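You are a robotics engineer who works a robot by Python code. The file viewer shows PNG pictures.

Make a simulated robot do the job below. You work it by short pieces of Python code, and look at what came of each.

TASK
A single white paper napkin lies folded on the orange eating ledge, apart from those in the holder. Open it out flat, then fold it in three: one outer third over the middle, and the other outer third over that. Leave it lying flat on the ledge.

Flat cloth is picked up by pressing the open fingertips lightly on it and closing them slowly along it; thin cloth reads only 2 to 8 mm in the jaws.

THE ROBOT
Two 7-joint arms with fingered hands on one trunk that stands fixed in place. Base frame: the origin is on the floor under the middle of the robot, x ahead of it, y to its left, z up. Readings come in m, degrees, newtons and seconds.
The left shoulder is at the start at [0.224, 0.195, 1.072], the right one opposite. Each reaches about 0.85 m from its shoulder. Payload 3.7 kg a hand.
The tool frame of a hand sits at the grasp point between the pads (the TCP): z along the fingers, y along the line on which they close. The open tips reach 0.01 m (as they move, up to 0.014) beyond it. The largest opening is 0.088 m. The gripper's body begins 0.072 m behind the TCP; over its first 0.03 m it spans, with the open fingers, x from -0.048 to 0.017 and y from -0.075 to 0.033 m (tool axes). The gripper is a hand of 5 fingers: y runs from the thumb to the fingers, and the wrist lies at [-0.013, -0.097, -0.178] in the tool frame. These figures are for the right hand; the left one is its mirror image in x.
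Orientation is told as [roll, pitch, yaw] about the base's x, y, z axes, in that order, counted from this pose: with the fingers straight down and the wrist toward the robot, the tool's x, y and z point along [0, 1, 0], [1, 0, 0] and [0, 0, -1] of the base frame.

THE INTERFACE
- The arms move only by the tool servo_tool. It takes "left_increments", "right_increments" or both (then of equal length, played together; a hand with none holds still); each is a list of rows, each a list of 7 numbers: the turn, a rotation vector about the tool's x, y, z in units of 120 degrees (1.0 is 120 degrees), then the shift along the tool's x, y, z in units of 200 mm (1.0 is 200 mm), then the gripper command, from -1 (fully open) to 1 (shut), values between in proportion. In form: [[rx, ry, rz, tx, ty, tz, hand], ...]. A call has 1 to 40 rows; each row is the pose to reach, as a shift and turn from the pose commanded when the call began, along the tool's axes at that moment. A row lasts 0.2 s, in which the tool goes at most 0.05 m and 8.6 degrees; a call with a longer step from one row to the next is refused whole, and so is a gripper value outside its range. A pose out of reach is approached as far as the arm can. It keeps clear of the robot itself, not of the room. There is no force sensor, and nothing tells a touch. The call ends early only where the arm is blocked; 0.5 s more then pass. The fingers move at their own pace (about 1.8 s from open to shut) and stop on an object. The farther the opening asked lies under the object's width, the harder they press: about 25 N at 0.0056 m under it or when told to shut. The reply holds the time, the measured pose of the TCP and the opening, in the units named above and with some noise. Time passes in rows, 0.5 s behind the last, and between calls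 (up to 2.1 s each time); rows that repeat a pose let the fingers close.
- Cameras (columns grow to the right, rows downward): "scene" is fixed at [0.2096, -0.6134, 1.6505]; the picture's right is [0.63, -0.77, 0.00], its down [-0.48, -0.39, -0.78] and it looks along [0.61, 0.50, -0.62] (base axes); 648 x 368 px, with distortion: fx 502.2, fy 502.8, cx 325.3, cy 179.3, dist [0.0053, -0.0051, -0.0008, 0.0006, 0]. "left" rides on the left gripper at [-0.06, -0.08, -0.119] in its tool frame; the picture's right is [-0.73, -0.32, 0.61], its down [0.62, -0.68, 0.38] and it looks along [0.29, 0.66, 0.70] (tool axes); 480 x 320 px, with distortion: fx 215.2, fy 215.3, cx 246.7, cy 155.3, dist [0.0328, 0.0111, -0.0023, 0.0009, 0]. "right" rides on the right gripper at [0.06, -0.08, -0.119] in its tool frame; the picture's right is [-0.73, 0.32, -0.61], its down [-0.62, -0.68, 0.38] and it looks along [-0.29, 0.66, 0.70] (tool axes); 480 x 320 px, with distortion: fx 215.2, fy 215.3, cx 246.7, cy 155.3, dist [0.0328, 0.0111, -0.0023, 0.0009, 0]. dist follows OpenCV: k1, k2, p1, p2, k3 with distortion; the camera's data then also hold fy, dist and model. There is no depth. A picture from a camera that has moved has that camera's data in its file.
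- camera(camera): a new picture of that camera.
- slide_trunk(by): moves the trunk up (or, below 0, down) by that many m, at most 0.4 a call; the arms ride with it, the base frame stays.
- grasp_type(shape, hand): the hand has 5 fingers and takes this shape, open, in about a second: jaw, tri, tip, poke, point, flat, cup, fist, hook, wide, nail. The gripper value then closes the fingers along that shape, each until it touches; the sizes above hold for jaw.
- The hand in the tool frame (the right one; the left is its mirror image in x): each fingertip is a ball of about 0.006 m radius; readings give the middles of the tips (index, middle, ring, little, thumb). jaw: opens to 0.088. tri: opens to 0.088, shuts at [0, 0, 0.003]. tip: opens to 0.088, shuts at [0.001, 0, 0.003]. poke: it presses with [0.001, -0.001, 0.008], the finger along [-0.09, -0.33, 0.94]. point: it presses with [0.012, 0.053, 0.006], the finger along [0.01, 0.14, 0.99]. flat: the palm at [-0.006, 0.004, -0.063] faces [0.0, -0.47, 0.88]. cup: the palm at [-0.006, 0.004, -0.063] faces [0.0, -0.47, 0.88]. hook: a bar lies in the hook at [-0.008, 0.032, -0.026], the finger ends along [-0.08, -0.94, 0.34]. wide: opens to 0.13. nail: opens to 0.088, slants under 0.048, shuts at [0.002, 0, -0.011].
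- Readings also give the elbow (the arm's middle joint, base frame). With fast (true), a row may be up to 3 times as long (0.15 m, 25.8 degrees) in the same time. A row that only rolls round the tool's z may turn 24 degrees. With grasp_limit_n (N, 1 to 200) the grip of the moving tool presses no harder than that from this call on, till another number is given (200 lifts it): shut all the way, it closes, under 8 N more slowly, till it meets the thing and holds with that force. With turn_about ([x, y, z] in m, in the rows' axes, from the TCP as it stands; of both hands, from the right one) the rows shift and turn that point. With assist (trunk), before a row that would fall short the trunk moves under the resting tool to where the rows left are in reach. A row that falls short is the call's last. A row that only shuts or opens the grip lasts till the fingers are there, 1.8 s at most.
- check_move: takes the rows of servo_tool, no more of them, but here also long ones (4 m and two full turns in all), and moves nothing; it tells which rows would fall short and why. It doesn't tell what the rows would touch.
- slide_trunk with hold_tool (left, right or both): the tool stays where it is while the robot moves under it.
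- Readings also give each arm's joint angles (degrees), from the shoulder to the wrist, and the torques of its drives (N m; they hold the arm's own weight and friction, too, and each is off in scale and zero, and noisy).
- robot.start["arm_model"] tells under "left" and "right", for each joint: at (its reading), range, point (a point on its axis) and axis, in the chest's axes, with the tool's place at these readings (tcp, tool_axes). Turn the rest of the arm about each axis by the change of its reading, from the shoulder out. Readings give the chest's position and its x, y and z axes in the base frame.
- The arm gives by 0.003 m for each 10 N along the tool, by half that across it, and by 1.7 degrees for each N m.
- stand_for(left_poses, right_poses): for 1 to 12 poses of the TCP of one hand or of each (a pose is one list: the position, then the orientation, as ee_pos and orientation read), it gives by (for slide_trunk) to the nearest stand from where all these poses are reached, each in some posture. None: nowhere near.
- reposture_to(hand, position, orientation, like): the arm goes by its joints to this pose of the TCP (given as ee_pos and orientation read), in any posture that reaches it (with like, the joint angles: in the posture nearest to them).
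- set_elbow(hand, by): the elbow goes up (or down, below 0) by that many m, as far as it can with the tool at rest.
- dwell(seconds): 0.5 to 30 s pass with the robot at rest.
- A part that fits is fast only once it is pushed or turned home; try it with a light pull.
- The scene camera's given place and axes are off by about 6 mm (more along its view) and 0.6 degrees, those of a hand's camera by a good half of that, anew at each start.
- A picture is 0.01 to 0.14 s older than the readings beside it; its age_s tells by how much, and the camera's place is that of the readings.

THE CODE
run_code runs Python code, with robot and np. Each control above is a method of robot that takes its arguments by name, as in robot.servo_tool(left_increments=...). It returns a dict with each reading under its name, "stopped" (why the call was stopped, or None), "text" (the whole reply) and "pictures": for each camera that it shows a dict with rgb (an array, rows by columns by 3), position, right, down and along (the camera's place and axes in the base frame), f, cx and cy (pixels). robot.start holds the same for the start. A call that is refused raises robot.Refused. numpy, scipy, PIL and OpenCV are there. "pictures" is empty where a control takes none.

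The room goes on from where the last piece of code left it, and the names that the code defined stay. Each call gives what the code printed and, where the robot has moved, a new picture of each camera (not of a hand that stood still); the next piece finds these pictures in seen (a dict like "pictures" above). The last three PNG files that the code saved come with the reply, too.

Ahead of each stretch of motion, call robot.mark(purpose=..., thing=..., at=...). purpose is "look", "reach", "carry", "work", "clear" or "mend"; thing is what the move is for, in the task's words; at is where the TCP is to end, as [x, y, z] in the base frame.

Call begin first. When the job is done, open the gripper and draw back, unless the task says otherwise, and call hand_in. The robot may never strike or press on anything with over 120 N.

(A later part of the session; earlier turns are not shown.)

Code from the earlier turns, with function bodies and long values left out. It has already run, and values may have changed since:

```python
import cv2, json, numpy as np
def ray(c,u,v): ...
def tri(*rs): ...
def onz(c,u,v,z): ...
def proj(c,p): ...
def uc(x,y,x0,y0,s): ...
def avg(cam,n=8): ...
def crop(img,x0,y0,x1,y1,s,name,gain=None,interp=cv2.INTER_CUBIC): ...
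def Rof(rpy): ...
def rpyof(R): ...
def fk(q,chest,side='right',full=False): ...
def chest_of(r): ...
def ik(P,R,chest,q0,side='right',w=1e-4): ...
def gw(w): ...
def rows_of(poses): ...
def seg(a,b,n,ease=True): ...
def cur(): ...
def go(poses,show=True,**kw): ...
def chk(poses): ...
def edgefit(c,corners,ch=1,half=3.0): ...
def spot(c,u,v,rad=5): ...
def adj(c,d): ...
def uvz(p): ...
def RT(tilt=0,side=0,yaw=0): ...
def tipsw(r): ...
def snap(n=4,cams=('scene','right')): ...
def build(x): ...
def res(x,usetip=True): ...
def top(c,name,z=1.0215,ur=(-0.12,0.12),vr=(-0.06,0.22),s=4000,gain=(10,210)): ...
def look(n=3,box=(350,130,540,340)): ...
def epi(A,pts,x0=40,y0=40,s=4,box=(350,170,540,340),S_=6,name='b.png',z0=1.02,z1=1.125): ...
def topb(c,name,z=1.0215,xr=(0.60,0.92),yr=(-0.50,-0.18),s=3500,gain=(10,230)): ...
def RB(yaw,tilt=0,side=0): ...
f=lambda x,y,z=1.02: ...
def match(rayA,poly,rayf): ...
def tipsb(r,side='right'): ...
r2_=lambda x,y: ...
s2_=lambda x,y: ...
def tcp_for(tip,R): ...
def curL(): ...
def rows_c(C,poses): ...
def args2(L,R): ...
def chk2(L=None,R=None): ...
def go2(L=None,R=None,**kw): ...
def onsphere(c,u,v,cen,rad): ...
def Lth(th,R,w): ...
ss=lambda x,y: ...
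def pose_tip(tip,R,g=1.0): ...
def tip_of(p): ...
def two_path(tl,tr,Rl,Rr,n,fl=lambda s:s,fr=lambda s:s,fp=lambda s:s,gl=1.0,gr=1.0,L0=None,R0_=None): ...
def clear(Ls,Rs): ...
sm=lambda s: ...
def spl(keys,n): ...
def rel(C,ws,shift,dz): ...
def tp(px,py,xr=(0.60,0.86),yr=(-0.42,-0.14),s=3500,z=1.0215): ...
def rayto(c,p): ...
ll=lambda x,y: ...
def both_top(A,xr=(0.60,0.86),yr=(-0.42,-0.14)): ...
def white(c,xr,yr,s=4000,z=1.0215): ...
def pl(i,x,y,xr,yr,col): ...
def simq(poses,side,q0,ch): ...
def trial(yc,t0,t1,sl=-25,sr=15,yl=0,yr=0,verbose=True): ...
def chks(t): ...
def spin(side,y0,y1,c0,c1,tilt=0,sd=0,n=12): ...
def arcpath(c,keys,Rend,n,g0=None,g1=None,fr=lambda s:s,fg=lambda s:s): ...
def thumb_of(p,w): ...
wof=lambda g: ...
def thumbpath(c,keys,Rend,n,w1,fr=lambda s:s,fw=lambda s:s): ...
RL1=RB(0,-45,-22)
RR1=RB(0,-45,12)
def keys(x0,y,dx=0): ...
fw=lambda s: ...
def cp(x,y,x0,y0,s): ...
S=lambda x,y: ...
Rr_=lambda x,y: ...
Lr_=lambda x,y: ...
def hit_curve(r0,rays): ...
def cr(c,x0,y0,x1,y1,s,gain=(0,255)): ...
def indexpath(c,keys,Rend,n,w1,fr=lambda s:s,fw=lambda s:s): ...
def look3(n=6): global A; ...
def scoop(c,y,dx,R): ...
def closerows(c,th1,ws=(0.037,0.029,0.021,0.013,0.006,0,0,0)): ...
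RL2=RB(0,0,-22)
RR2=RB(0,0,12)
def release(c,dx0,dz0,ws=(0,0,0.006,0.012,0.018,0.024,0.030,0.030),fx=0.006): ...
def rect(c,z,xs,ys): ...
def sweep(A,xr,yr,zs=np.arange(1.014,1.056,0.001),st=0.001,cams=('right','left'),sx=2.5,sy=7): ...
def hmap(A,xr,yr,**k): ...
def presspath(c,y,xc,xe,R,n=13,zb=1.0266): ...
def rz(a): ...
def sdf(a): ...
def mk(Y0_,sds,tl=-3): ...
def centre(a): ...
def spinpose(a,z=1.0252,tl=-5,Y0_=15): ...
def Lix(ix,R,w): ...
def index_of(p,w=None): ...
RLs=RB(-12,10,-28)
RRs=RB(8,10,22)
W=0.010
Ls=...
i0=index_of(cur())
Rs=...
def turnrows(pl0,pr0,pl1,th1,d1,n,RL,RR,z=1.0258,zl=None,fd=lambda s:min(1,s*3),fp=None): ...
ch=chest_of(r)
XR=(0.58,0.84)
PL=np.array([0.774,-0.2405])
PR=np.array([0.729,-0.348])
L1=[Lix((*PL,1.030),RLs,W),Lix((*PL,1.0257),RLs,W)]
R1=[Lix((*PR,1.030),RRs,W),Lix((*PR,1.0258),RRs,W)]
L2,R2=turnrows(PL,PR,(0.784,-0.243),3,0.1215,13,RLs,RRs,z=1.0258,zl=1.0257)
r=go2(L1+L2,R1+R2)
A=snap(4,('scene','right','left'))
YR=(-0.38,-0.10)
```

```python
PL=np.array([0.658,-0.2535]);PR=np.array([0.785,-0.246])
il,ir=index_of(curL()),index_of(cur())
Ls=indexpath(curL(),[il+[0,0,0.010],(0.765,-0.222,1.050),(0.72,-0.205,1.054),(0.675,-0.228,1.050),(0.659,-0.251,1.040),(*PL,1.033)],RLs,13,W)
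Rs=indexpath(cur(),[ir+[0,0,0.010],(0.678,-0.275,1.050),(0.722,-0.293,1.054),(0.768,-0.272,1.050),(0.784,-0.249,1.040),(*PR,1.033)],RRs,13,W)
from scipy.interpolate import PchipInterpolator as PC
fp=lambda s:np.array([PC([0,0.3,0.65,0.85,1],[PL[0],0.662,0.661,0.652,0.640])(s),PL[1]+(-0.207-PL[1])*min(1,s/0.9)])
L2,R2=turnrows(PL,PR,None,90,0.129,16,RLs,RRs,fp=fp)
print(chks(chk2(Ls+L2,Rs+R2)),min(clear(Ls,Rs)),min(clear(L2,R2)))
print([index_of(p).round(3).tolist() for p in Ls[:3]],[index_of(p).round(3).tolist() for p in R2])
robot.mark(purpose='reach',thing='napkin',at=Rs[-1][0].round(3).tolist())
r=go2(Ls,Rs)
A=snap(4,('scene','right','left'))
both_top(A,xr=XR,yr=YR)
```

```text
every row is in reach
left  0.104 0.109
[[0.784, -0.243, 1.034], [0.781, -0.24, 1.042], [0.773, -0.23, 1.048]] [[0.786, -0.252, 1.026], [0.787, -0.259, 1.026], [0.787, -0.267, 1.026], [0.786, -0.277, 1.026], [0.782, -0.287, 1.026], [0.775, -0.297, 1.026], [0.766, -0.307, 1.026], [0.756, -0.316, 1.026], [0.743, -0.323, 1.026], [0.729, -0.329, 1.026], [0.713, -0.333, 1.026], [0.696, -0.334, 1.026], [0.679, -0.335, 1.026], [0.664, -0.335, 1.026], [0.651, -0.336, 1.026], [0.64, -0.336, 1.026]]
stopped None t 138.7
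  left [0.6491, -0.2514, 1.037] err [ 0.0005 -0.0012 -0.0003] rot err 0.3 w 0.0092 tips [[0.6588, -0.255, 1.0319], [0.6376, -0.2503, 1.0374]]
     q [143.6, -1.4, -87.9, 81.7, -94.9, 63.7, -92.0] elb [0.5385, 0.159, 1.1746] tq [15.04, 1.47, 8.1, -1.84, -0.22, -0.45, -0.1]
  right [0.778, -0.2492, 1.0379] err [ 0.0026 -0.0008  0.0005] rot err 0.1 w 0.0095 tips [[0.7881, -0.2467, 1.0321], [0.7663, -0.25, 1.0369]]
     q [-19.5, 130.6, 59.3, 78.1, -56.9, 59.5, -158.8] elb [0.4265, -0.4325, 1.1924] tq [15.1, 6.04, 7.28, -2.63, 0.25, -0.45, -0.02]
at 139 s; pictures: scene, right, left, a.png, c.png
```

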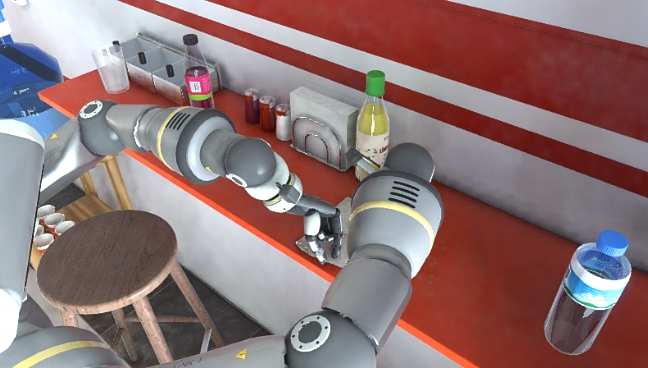

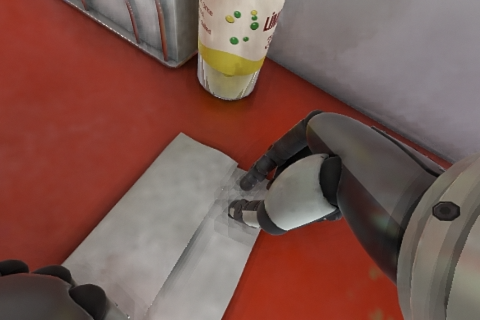

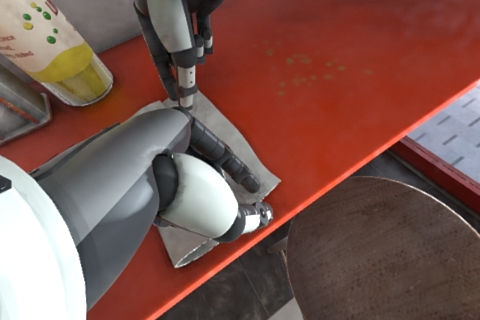

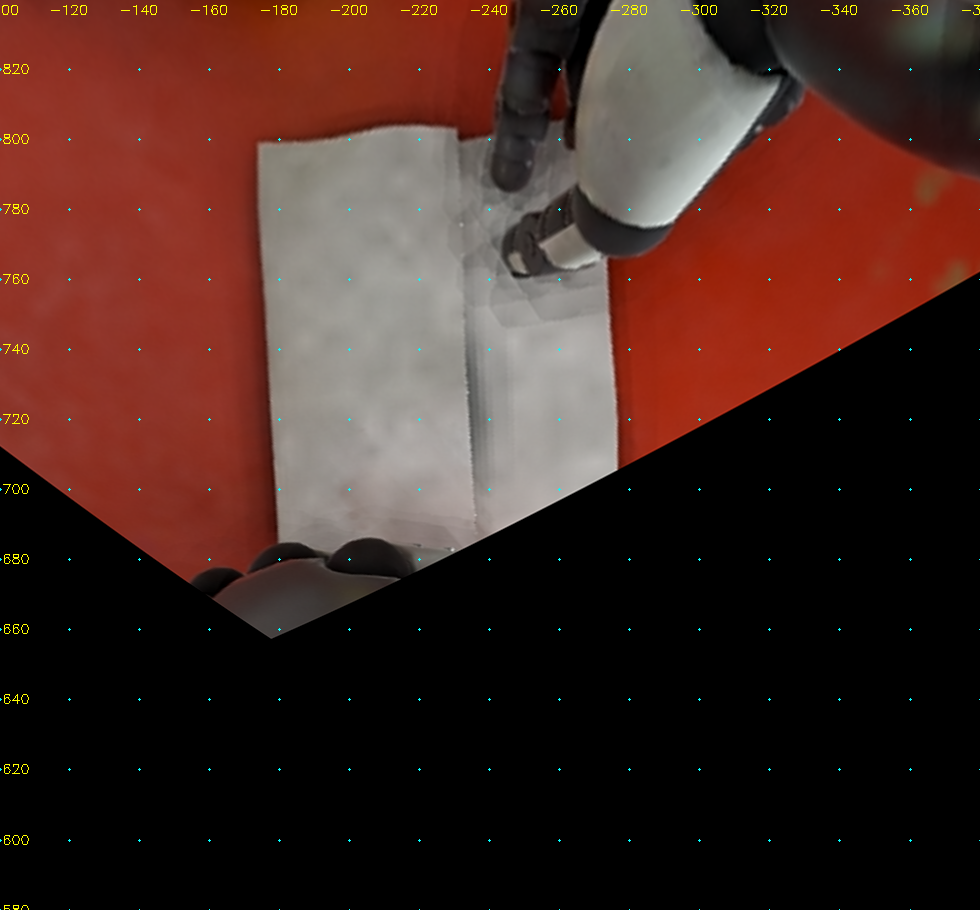

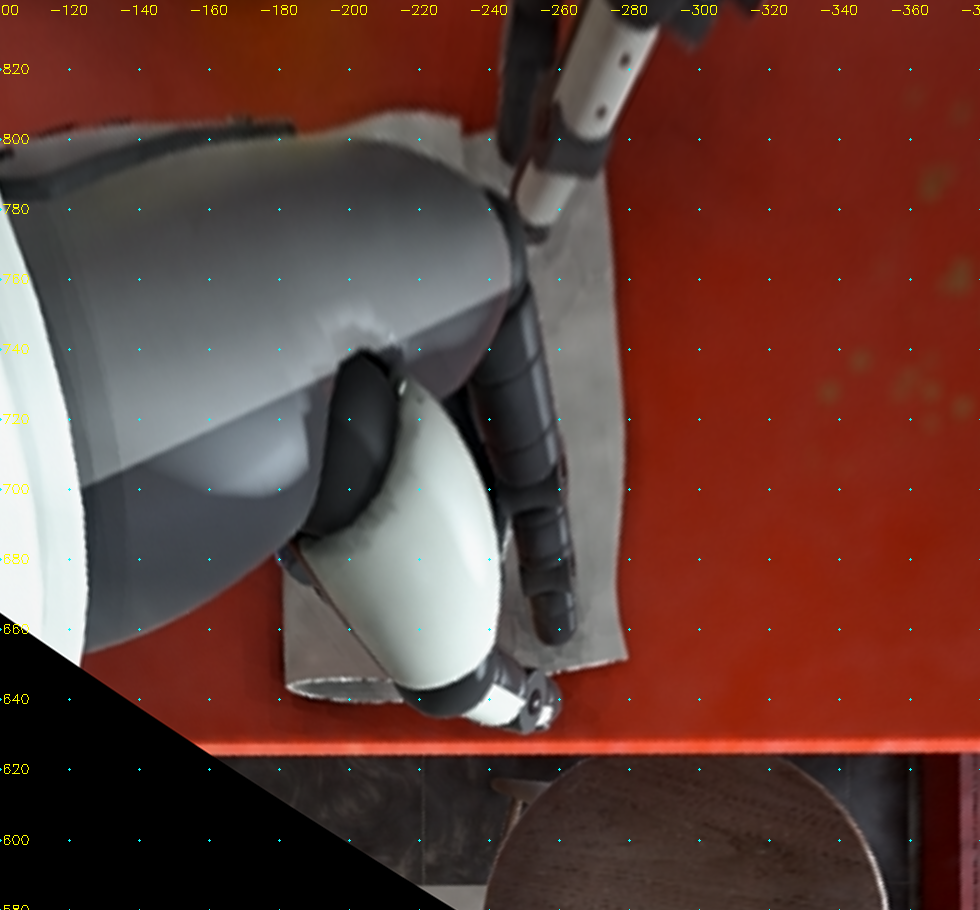

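```python
PL=np.array([0.6605,-0.2515]);PR=np.array([0.7835,-0.246])
L1=[Lix((*PL,1.0257),RLs,W)];R1=[Lix((*PR,1.0260),RRs,W)]
fp=lambda s:np.array([PC([0,0.3,0.65,0.85,1],[PL[0],0.663,0.661,0.652,0.6395])(s),PL[1]+(-0.2095-PL[1])*min(1,s/0.9)])
L2,R2=turnrows(PL,PR,None,90,0.1255,16,RLs,RRs,fp=fp,z=1.0260,zl=1.0257)
print(chks(chk2(L1+L2,R1+R2)))
robot.mark(purpose='work',thing='napkin',at=R2[-1][0].round(3).tolist())
r=go2(L1+L1+L2,R1+R1+R2)
A=snap(6,('scene','right','left'))
XR=(0.56,0.82);YR=(-0.42,-0.14)
both_top(A,xr=XR,yr=YR)
```

```text
every row is in reach
left 
stopped None t 142.8
  left [0.6316, -0.207, 1.0318] err [ 0.0015 -0.0008  0.0018] rot err 0.2 w 0.0104 tips [[0.6414, -0.2106, 1.0268], [0.6201, -0.2059, 1.0321]]
     q [144.7, 6.9, -88.7, 94.0, -95.8, 63.2, -87.3] elb [0.5406, 0.2056, 1.1797] tq [13.45, -0.25, 6.61, -0.92, 0.19, 0.06, -0.13]
  right [0.6306, -0.3366, 1.0317] err [0.0007 0.0008 0.0013] rot err 0.4 w 0.0094 tips [[0.6402, -0.3347, 1.0271], [0.6189, -0.3374, 1.0306]]
     q [-2.8, 100.2, 56.4, 104.8, -68.1, 71.4, -155.2] elb [0.2906, -0.5193, 1.1249] tq [6.73, 11.25, 5.96, -0.95, 0.13, 0.27, -0.18]
at 143 s; pictures: scene, right, left, a.png, c.png
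```

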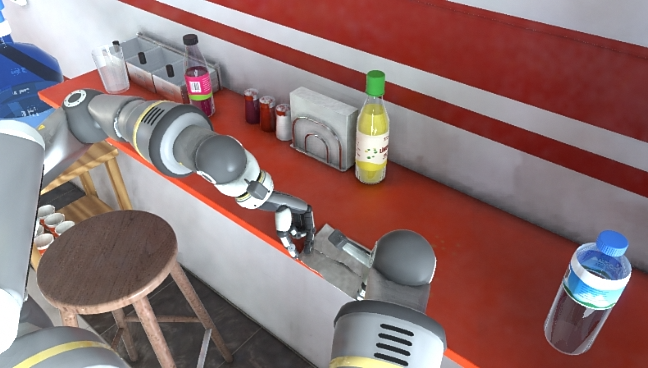

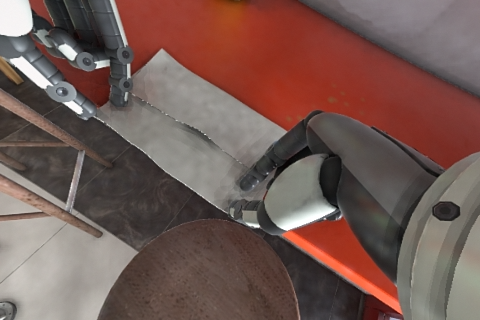

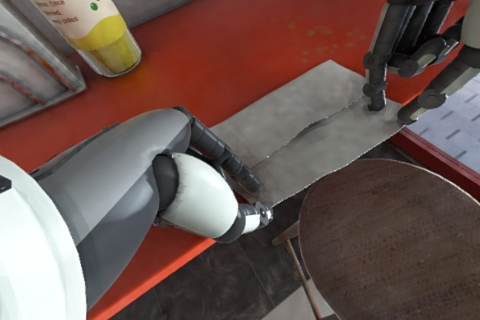

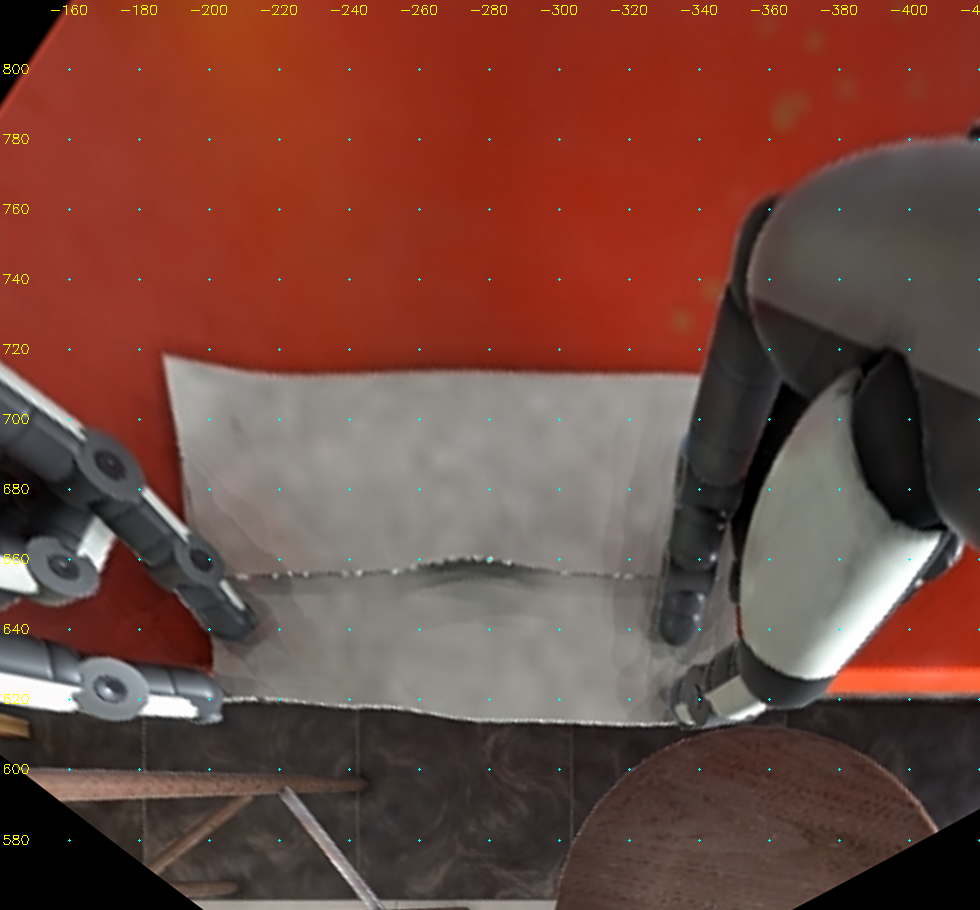

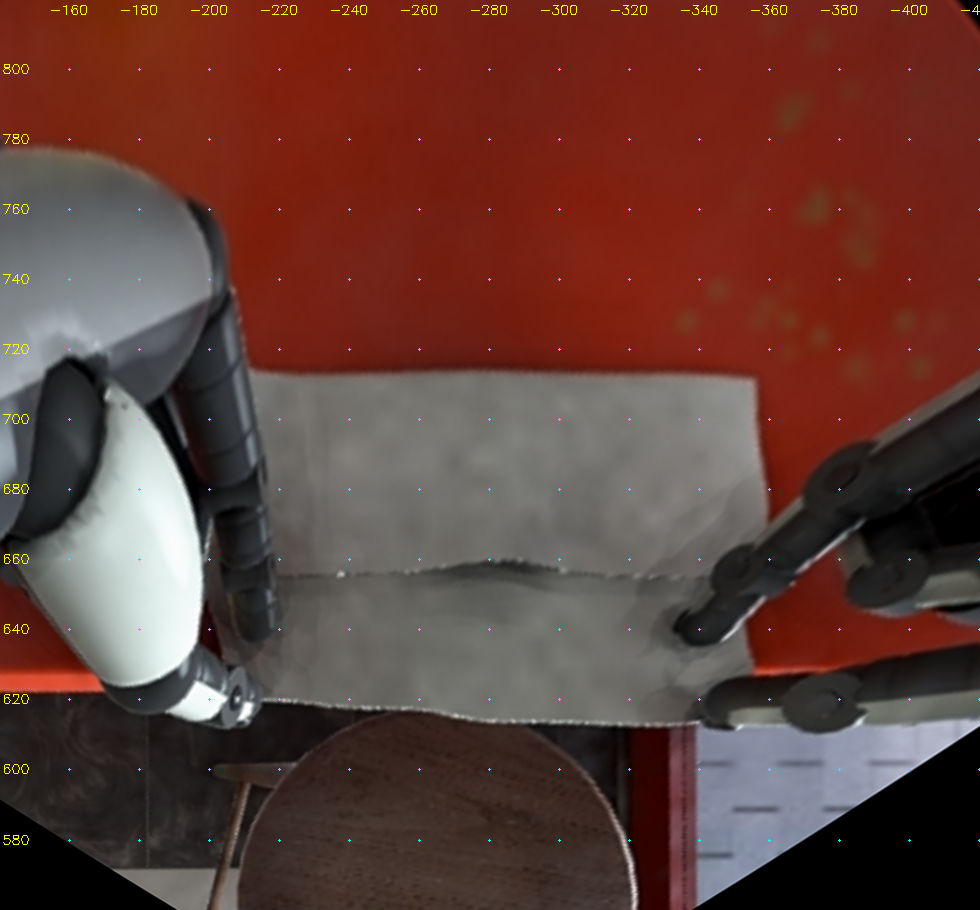

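```python
il,ir=index_of(curL()),index_of(cur())
L1=[Lix(il+[dx,0.0003,0],RLs,W) for dx in (-0.0025,-0.0058,-0.0072)];R1=[Lix(ir+[dx,0,0],RRs,W) for dx in (0,0,0)]
def around(c,y,dx=0,n=14):
    i0=index_of(c)
    return indexpath(c,[i0+[0,0,0.008],(0.633+dx,(i0[1]+y)/2,1.042),(0.634+dx,y,1.044),(0.638+dx,y,1.040),(0.645+dx,y,1.037),(0.652+dx,y,1.0358)],RL1 if y>-0.27 else RR1,n,0.045,fr=lambda s:(s-0.22)/0.62,fw=lambda s:(s-0.12)/0.28)
Ls=around(L1[-1],-0.2135);Rs=around(R1[-1],-0.340,-0.001)
for a,b in zip(Ls,Rs): print(thumb_of(a,wof(a[2])).round(4),index_of(a).round(4),thumb_of(b,wof(b[2])).round(4),index_of(b).round(4))
print(chks(chk2(L1+Ls,R1+Rs)),min(clear(Ls,Rs)))
```

```text
[ 0.6118 -0.2044  1.0318] [ 0.6323 -0.2092  1.0274] [ 0.6191 -0.3382  1.0324] [ 0.6399 -0.335   1.0279]
[ 0.609  -0.2038  1.0345] [ 0.6323 -0.2092  1.0296] [ 0.6166 -0.3386  1.0353] [ 0.6402 -0.335   1.0304]
[ 0.6004 -0.202   1.0387] [ 0.6323 -0.2092  1.0322] [ 0.6076 -0.3399  1.0396] [ 0.6399 -0.335   1.0331]
[ 0.591  -0.2012  1.039 ] [ 0.6323 -0.2092  1.0352] [ 0.5964 -0.3402  1.0396] [ 0.6381 -0.335   1.0357]
[ 0.582  -0.2014  1.0373] [ 0.6325 -0.2097  1.0384] [ 0.5841 -0.3403  1.0371] [ 0.635  -0.3352  1.0381]
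[ 0.5775 -0.2035  1.0343] [ 0.633  -0.2112  1.0418] [ 0.5766 -0.341   1.0333] [ 0.6324 -0.3364  1.0407]
[ 0.5797 -0.2074  1.0304] [ 0.6342 -0.2136  1.044 ] [ 0.5777 -0.3428  1.0301] [ 0.6325 -0.3393  1.0437]
[ 0.5838 -0.2089  1.022 ] [ 0.6366 -0.2138  1.0416] [ 0.5818 -0.343   1.0231] [ 0.6348 -0.3405  1.0427]
[ 0.5893 -0.2098  1.0133] [ 0.6397 -0.2133  1.0387] [ 0.5873 -0.3416  1.014 ] [ 0.6378 -0.3399  1.0393]
[ 0.5954 -0.2111  1.0067] [ 0.6427 -0.2134  1.0374] [ 0.5937 -0.3409  1.0069] [ 0.641  -0.3398  1.0376]
[ 0.602  -0.2124  1.001 ] [ 0.6456 -0.2135  1.0369] [ 0.6005 -0.3405  1.0011] [ 0.6441 -0.34    1.037 ]
[ 0.6077 -0.2133  0.997 ] [ 0.6482 -0.2136  1.0365] [ 0.6064 -0.3402  0.9971] [ 0.6469 -0.3401  1.0365]
[ 0.6099 -0.2132  0.9967] [ 0.6503 -0.2135  1.0361] [ 0.6087 -0.3402  0.9967] [ 0.6492 -0.34    1.0361]
[ 0.6115 -0.2132  0.9964] [ 0.652  -0.2135  1.0358] [ 0.6105 -0.3402  0.9964] [ 0.651  -0.34    1.0358]
every row is in reach
left  0.083
at 143 s; pictures: scene
```

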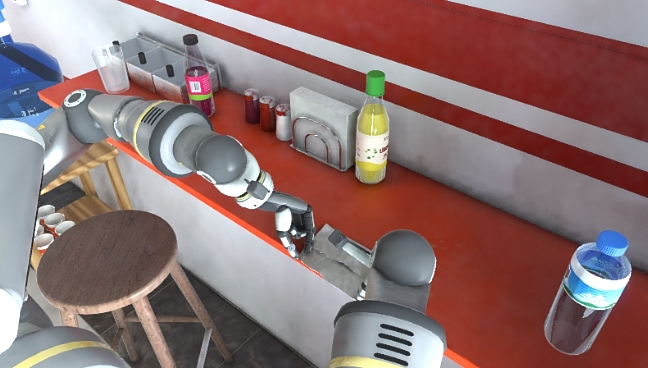

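```python
def around(c,y,dx=0,n=12):
    i0=index_of(c);w0=wof(c[2])
    a=Lix(i0+[0,0,0.005],c[1],w0);b=Lix(i0+[0,0,0.011],c[1],w0)
    return [a,b]+indexpath(b,[(0.633+dx,(i0[1]+y)/2,1.043),(0.635+dx,y,1.044),(0.639+dx,y,1.040),(0.645+dx,y,1.037),(0.652+dx,y,1.0358)],RL1 if y>-0.27 else RR1,n,0.045,fr=lambda s:(s-0.1)/0.72,fw=lambda s:s/0.33)
Ls=around(L1[-1],-0.2135);Rs=around(R1[-1],-0.340,-0.001)
print(chks(chk2(L1+Ls,R1+Rs)),min(clear(Ls,Rs)))
robot.mark(purpose='reach',thing='edge of the other outer third',at=Rs[-1][0].round(3).tolist())
r=go2(L1+Ls,R1+Rs)
look3()
```

```text
every row is in reach
left  0.083
stopped None t 146.7
  left [0.6295, -0.2129, 1.0174] err [-0.0009 -0.0004 -0.0004] rot err 0.2 w 0.0443 tips [[0.6517, -0.2147, 1.0344], [0.6104, -0.2133, 0.9956]]
     q [141.7, -3.8, -102.3, 114.1, -163.2, 95.3, -56.0] elb [0.5416, 0.1444, 1.152] tq [13.44, 1.74, 7.66, -1.34, -0.82, 0.29, 0.02]
  right [0.6309, -0.342, 1.0167] err [ 0.0016 -0.0014 -0.0012] rot err 0.3 w 0.0446 tips [[0.6529, -0.3416, 1.0344], [0.6118, -0.3415, 0.9945]]
     q [2.0, 65.9, 46.5, 137.0, -134.6, 34.6, -136.5] elb [0.1772, -0.5084, 0.9635] tq [3.81, 11.56, 6.32, 0.77, -0.21, -0.64, 0.03]
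at 147 s; pictures: scene, right, left, a.png, c.png, s.png
```

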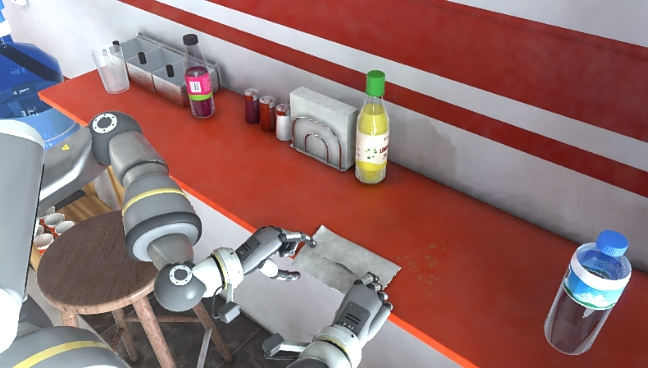

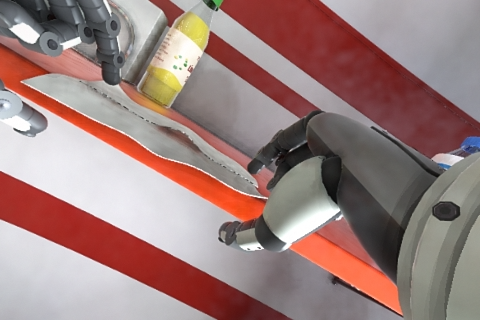

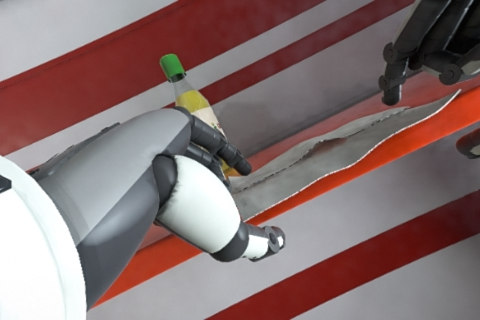

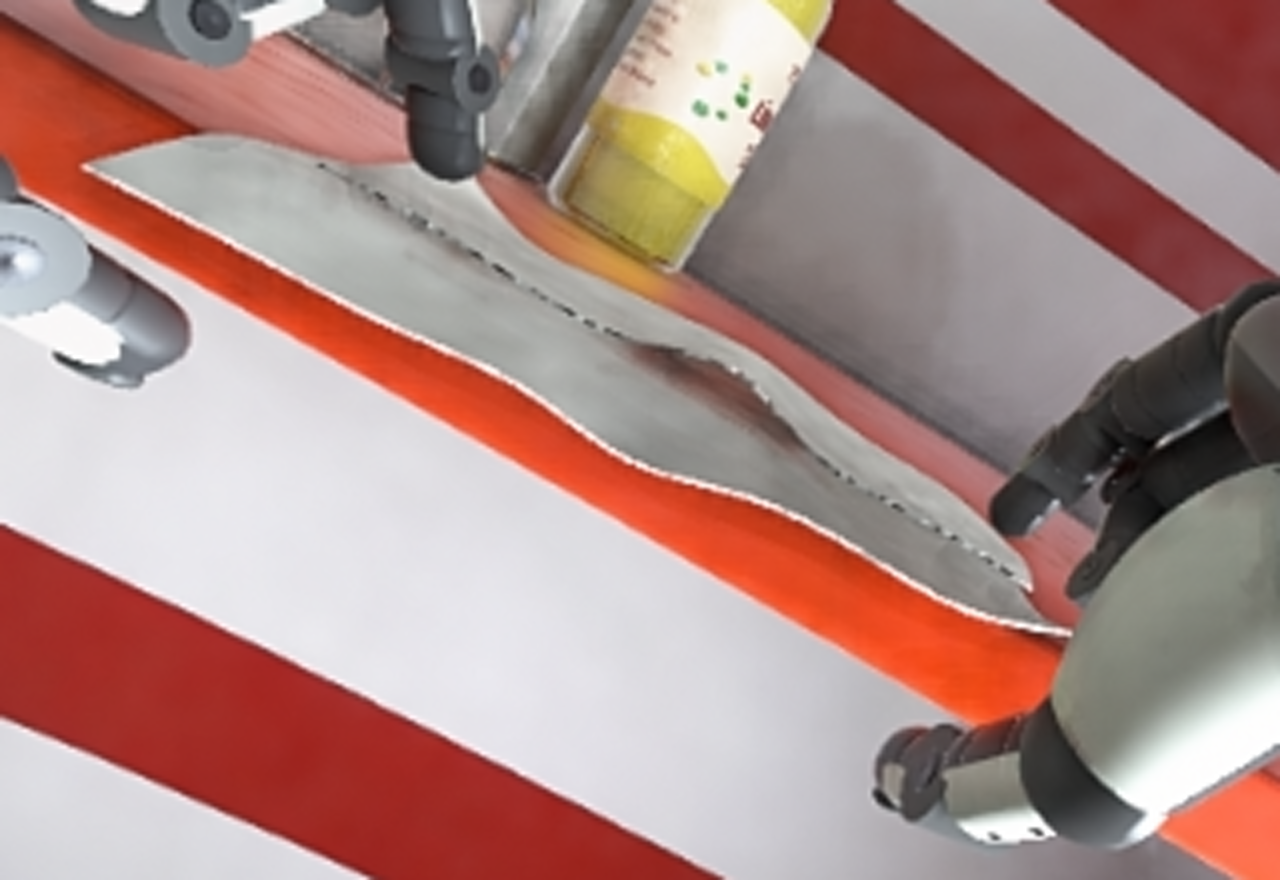

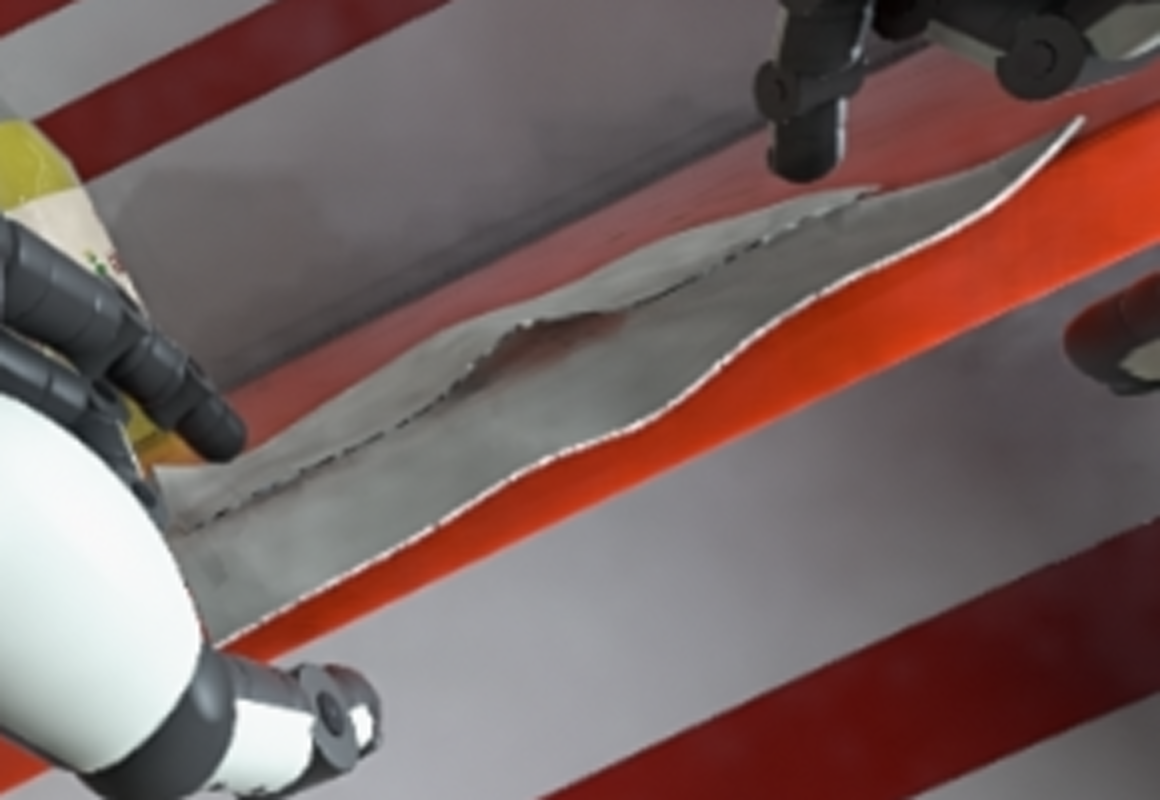

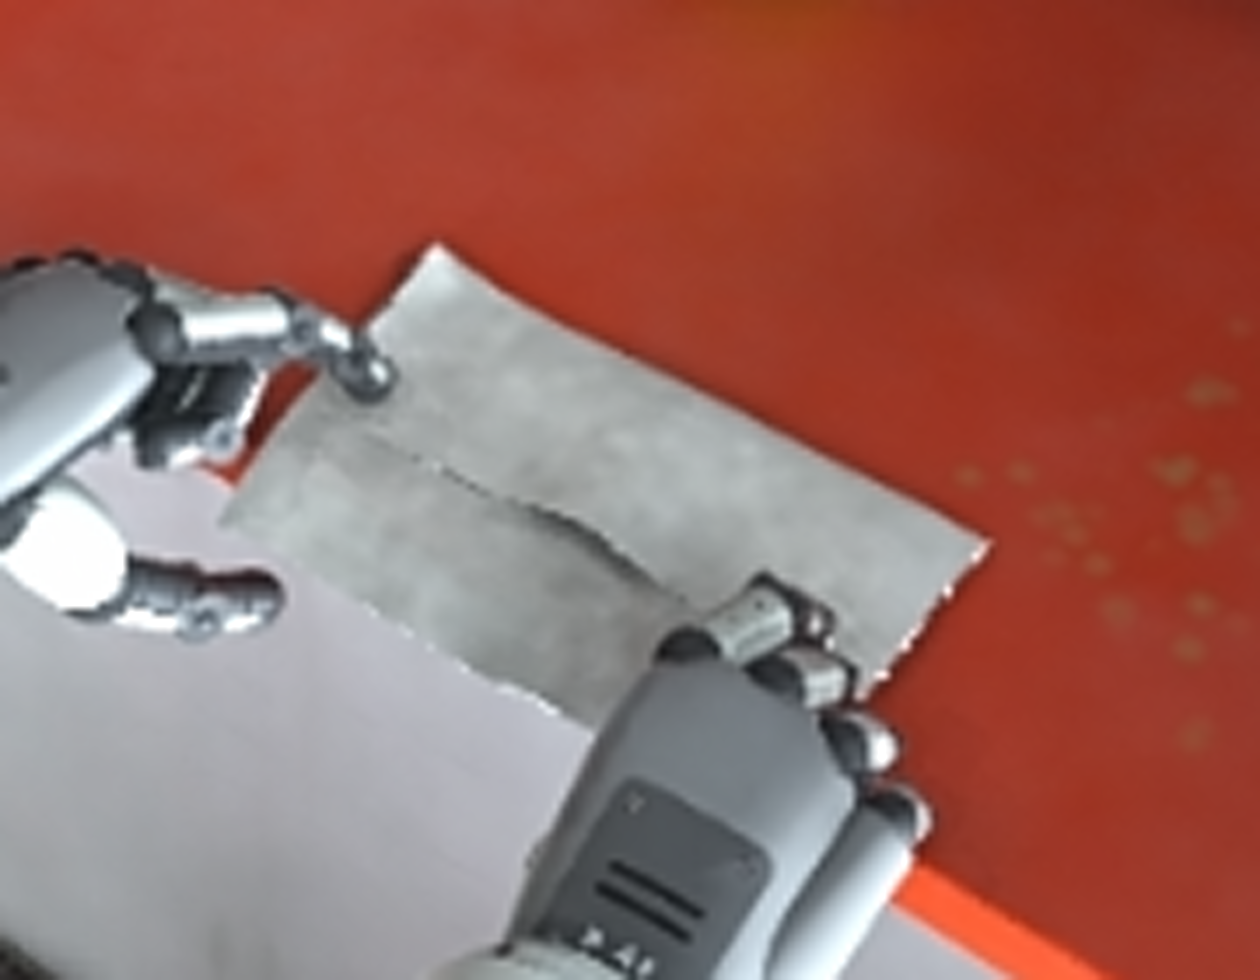

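```python
print('NL',tri(Rr_(83,167),S(218,522)))
edgeR=[Rr_(*p) for p in [(83,167),(230,245),(380,322),(510,380),(630,462),(740,495),(850,545),(960,607),(1070,635)]]
for p in [(260,548),(300,568),(360,603),(440,650),(510,690),(580,725)]:
    print(p,hit_curve(S(*p),edgeR))
edgeL=[Lr_(*p) for p in [(730,358),(810,302),(900,253),(990,207),(1040,162),(1085,118)]]
for p in [(850,545),(910,577),(960,607),(1020,626),(1070,635)]:
    print('R',p,hit_curve(Rr_(*p),edgeL))
o,d=Lr_(1085,118);print('NR along left ray',[(o+d*(y-o[1])/d[1]).round(4) for y in (-0.352,-0.356,-0.36)])
topb(A['scene'],'s.png',xr=XR,yr=YR,gain=(10,255))
```

```text
NL (array([ 0.6108, -0.2006,  1.0104]), [0.0001, 0.0001])
(260, 548) (array([ 0.6109, -0.214 ,  1.0108]), [0.0001, 0.0001])
(300, 568) (array([ 0.6122, -0.2257,  1.0111]), [0.0001, 0.0001])
(360, 603) (array([ 0.6122, -0.2442,  1.0125]), [0.0, 0.0])
(440, 650) (array([ 0.613 , -0.2679,  1.013 ]), [0.0001, 0.0001])
(510, 690) (array([ 0.6127, -0.2885,  1.0153]), [0.0, 0.0])
(580, 725) (array([ 0.6131, -0.3082,  1.0183]), [0.0001, 0.0001])
R (850, 545) (array([ 0.601 , -0.3114,  1.0215]), [0.0, 0.0])
R (910, 577) (array([ 0.6001, -0.3212,  1.0222]), [0.0, 0.0])
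R (960, 607) (array([ 0.6065, -0.3312,  1.0208]), [0.0, 0.0])
R (1020, 626) (array([ 0.6107, -0.3422,  1.0222]), [0.0, 0.0])
R (1070, 635) (array([ 0.611 , -0.3501,  1.0252]), [0.0, 0.0])
NR along left ray [array([ 0.6124, -0.352 ,  1.025 ]), array([ 0.6165, -0.356 ,  1.0241]), array([ 0.6206, -0.36  ,  1.0232])]
at 147 s; pictures: s.png
```

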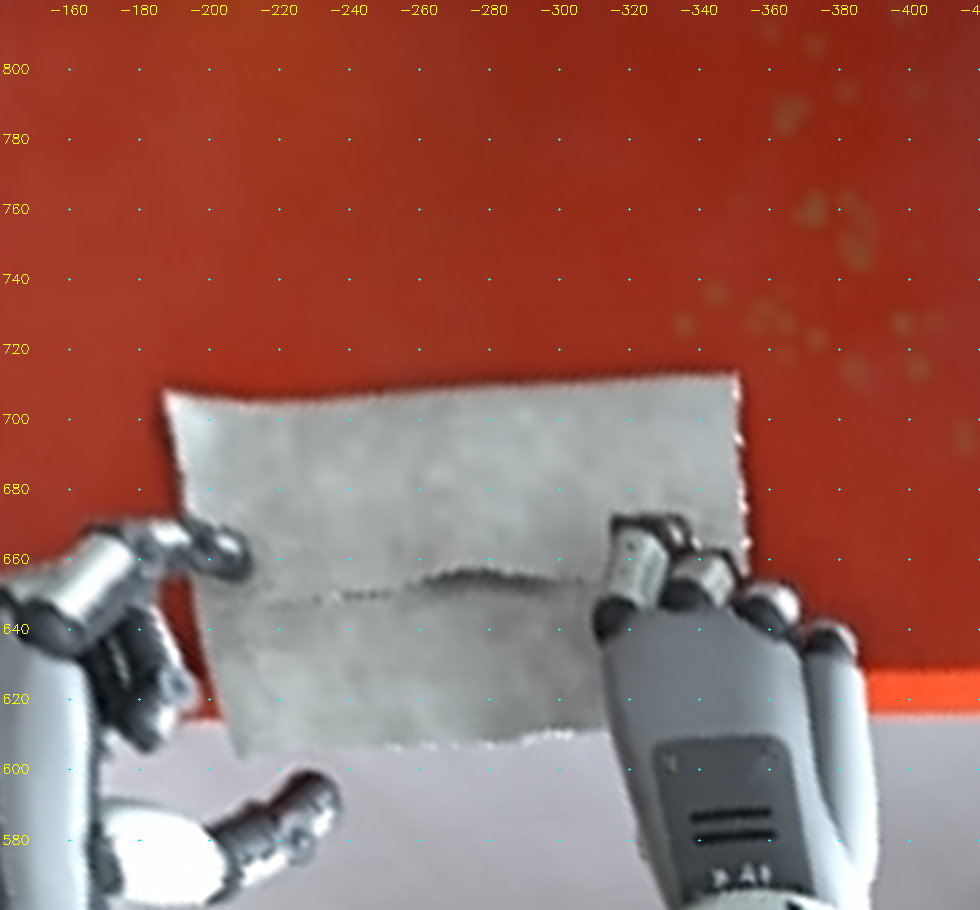

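```python
PLs=[(0.616,0.9975),(0.6195,1.001),(0.619,1.006),(0.617,1.0115),(0.6158,1.0165)]
PRs=[(0.615,0.9985),(0.6185,1.003),(0.6192,1.008),(0.6190,1.013),(0.6188,1.0175)]
Ls=[Lth((x,-0.2135,z),RL1,0.045) for x,z in PLs];Rs=[Lth((x,-0.3385,z),RR1,0.045) for x,z in PRs]
Ls+=closerows(Ls[-1],(0.6175,-0.2135,1.0222));Rs+=closerows(Rs[-1],(0.6192,-0.3385,1.0228))
print(chks(chk2(Ls,Rs)))
robot.mark(purpose='reach',thing='corners of the other outer third',at=Rs[-1][0].round(3).tolist())
r=go2(Ls,Rs,grasp_limit_n=9)
look3()
topb(A['scene'],'s.png',xr=XR,yr=YR,gain=(10,255))
```

```text
every row is in reach
left 
stopped None t 149.7
  left [0.6194, -0.2138, 1.0284] err [-0.001  -0.001   0.0006] rot err 0.2 w 0.0001 tips [[0.6229, -0.2171, 1.0292], [0.6166, -0.2155, 1.0206]]
     q [141.0, -3.7, -99.5, 115.5, -163.0, 97.5, -58.3] elb [0.5451, 0.1444, 1.1488] tq [12.72, 1.3, 7.32, -1.17, -0.73, 0.21, -0.01]
  right [0.6232, -0.3402, 1.028] err [ 0.0011 -0.0013 -0.0004] rot err 0.3 w 0.0 tips [[0.6285, -0.3369, 1.0281], [0.6218, -0.3394, 1.021]]
     q [1.9, 65.4, 49.4, 138.2, -131.5, 36.7, -138.0] elb [0.1745, -0.5066, 0.9674] tq [2.72, 11.61, 5.91, 0.65, -0.11, -0.53, -0.02]
at 150 s; pictures: scene, right, left, a.png, c.png, s.png
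```

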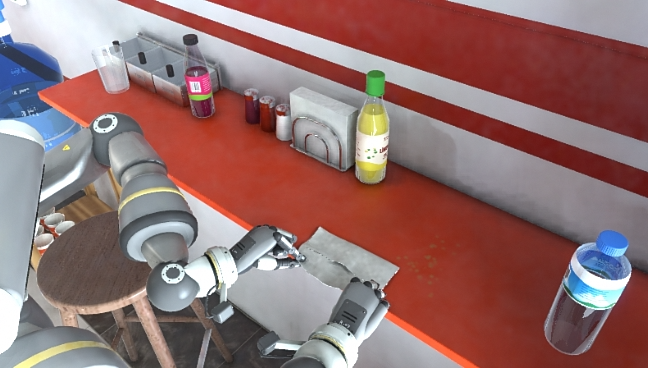

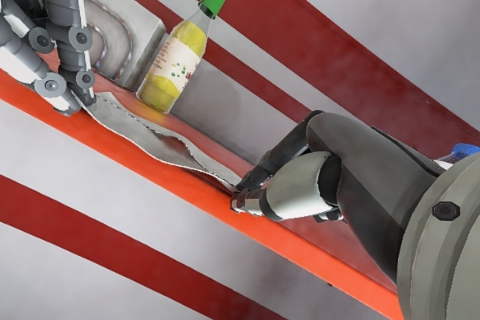

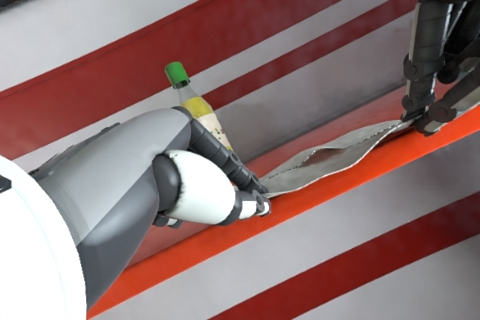

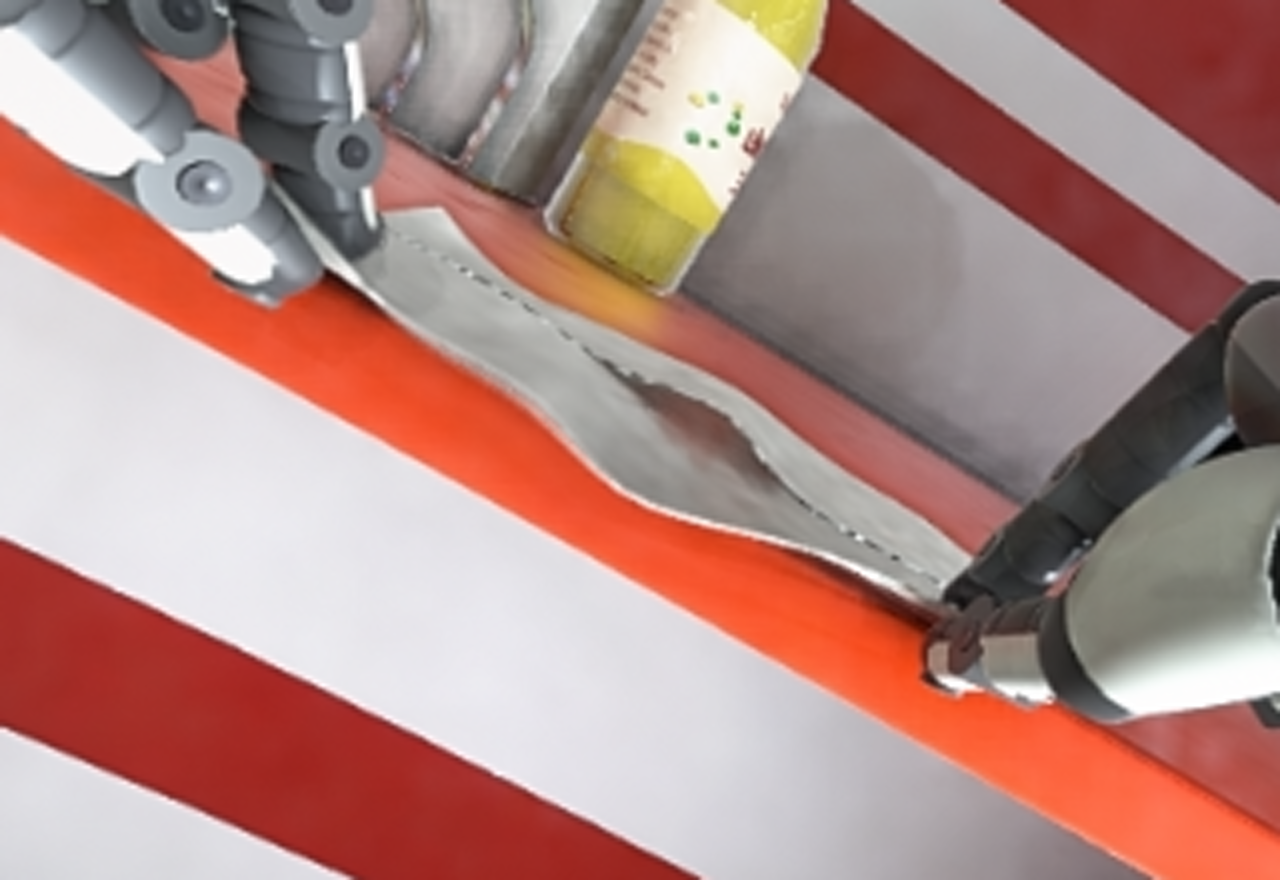

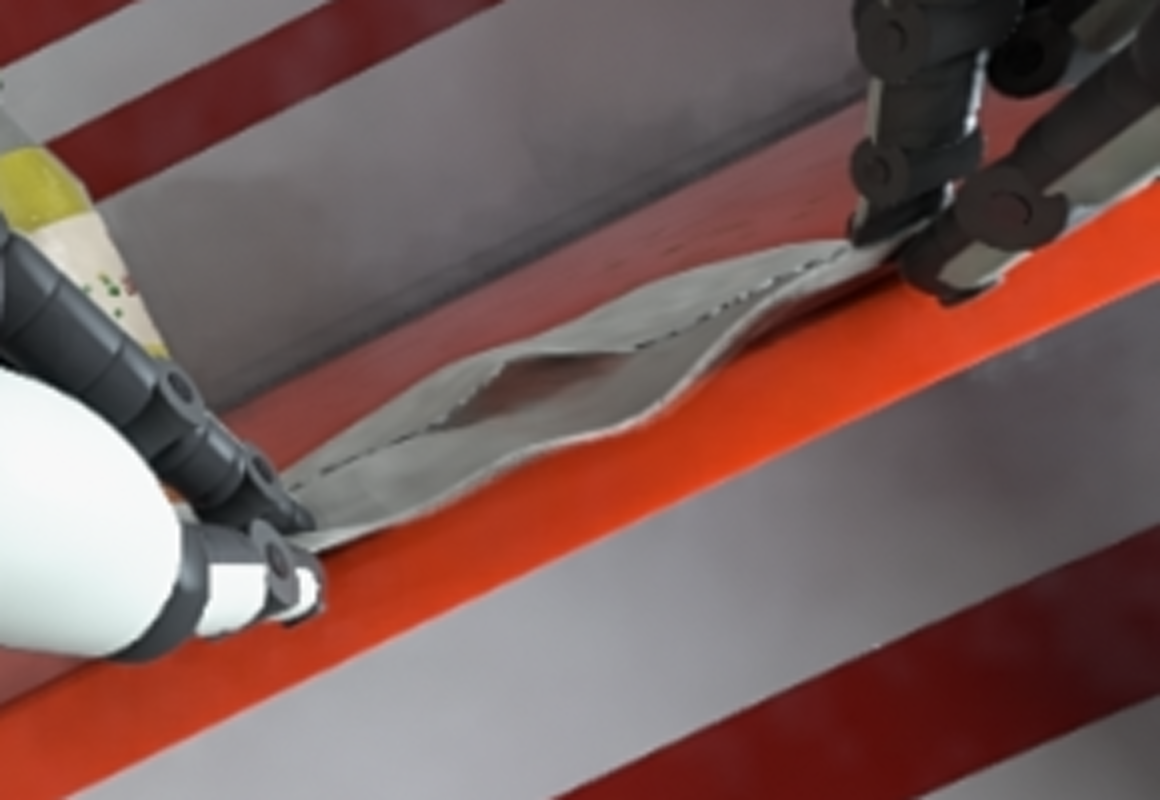

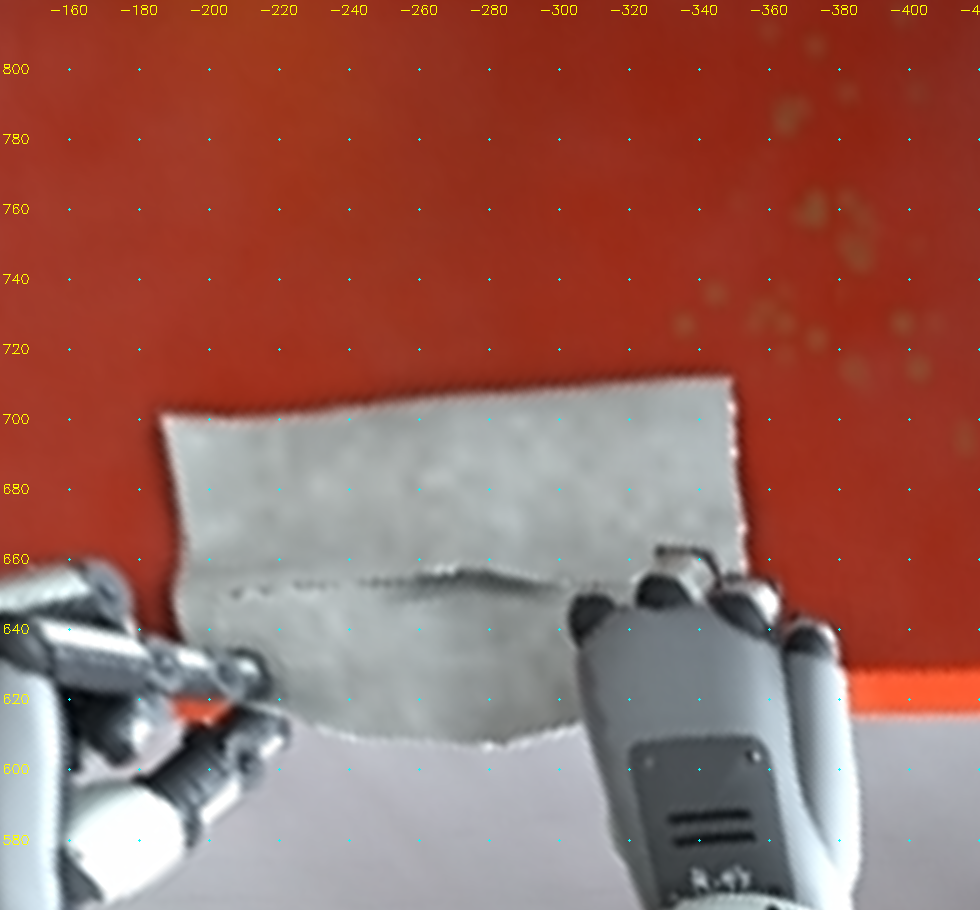

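```python
print(tip_of(curL()),tip_of(cur()))
Ls=arcpath(curL(),[(0.6205,-0.2115,1.035),(0.628,-0.2095,1.046),(0.6445,-0.2085,1.0515)],RL2,9)
Rs=arcpath(cur(),[(0.6245,-0.339,1.036),(0.634,-0.3395,1.047),(0.651,-0.3395,1.0525)],RR2,9)
print(chks(chk2(Ls,Rs)),min(clear(Ls,Rs)))
robot.mark(purpose='work',thing='other outer third of the napkin',at=Rs[-1][0].round(3).tolist())
r=go2(Ls,Rs)
A=snap(4,('scene','right','left'))
both_top(A,xr=XR,yr=YR)
crop(A['scene']['raw'],280,190,440,300,7,'s.png')
```

```text
[ 0.6224 -0.2139  1.0258] [ 0.6241 -0.3383  1.0264]
every row is in reach
left  0.082
stopped None t 152.7
  left [0.6435, -0.2083, 1.0552] err [-0.001  -0.0009  0.0009] rot err 0.3 w 0.0001 tips [[0.6456, -0.2122, 1.0532], [0.637, -0.208, 1.0512]]
     q [139.9, 1.2, -78.7, 94.2, -114.5, 84.1, -78.6] elb [0.549, 0.1718, 1.1526] tq [15.12, 1.22, 7.93, -1.09, -0.59, -0.04, 0.01]
  right [0.652, -0.3396, 1.0549] err [ 0.001   0.0005 -0.0005] rot err 0.4 w 0.0 tips [[0.6565, -0.3363, 1.0519], [0.6487, -0.3399, 1.0522]]
     q [1.7, 101.0, 56.2, 110.8, -83.9, 68.3, -144.6] elb [0.2894, -0.5163, 1.1338] tq [8.89, 11.0, 7.29, -1.56, -0.27, -0.55, 0.01]
at 153 s; pictures: scene, right, left, a.png, c.png, s.png
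```

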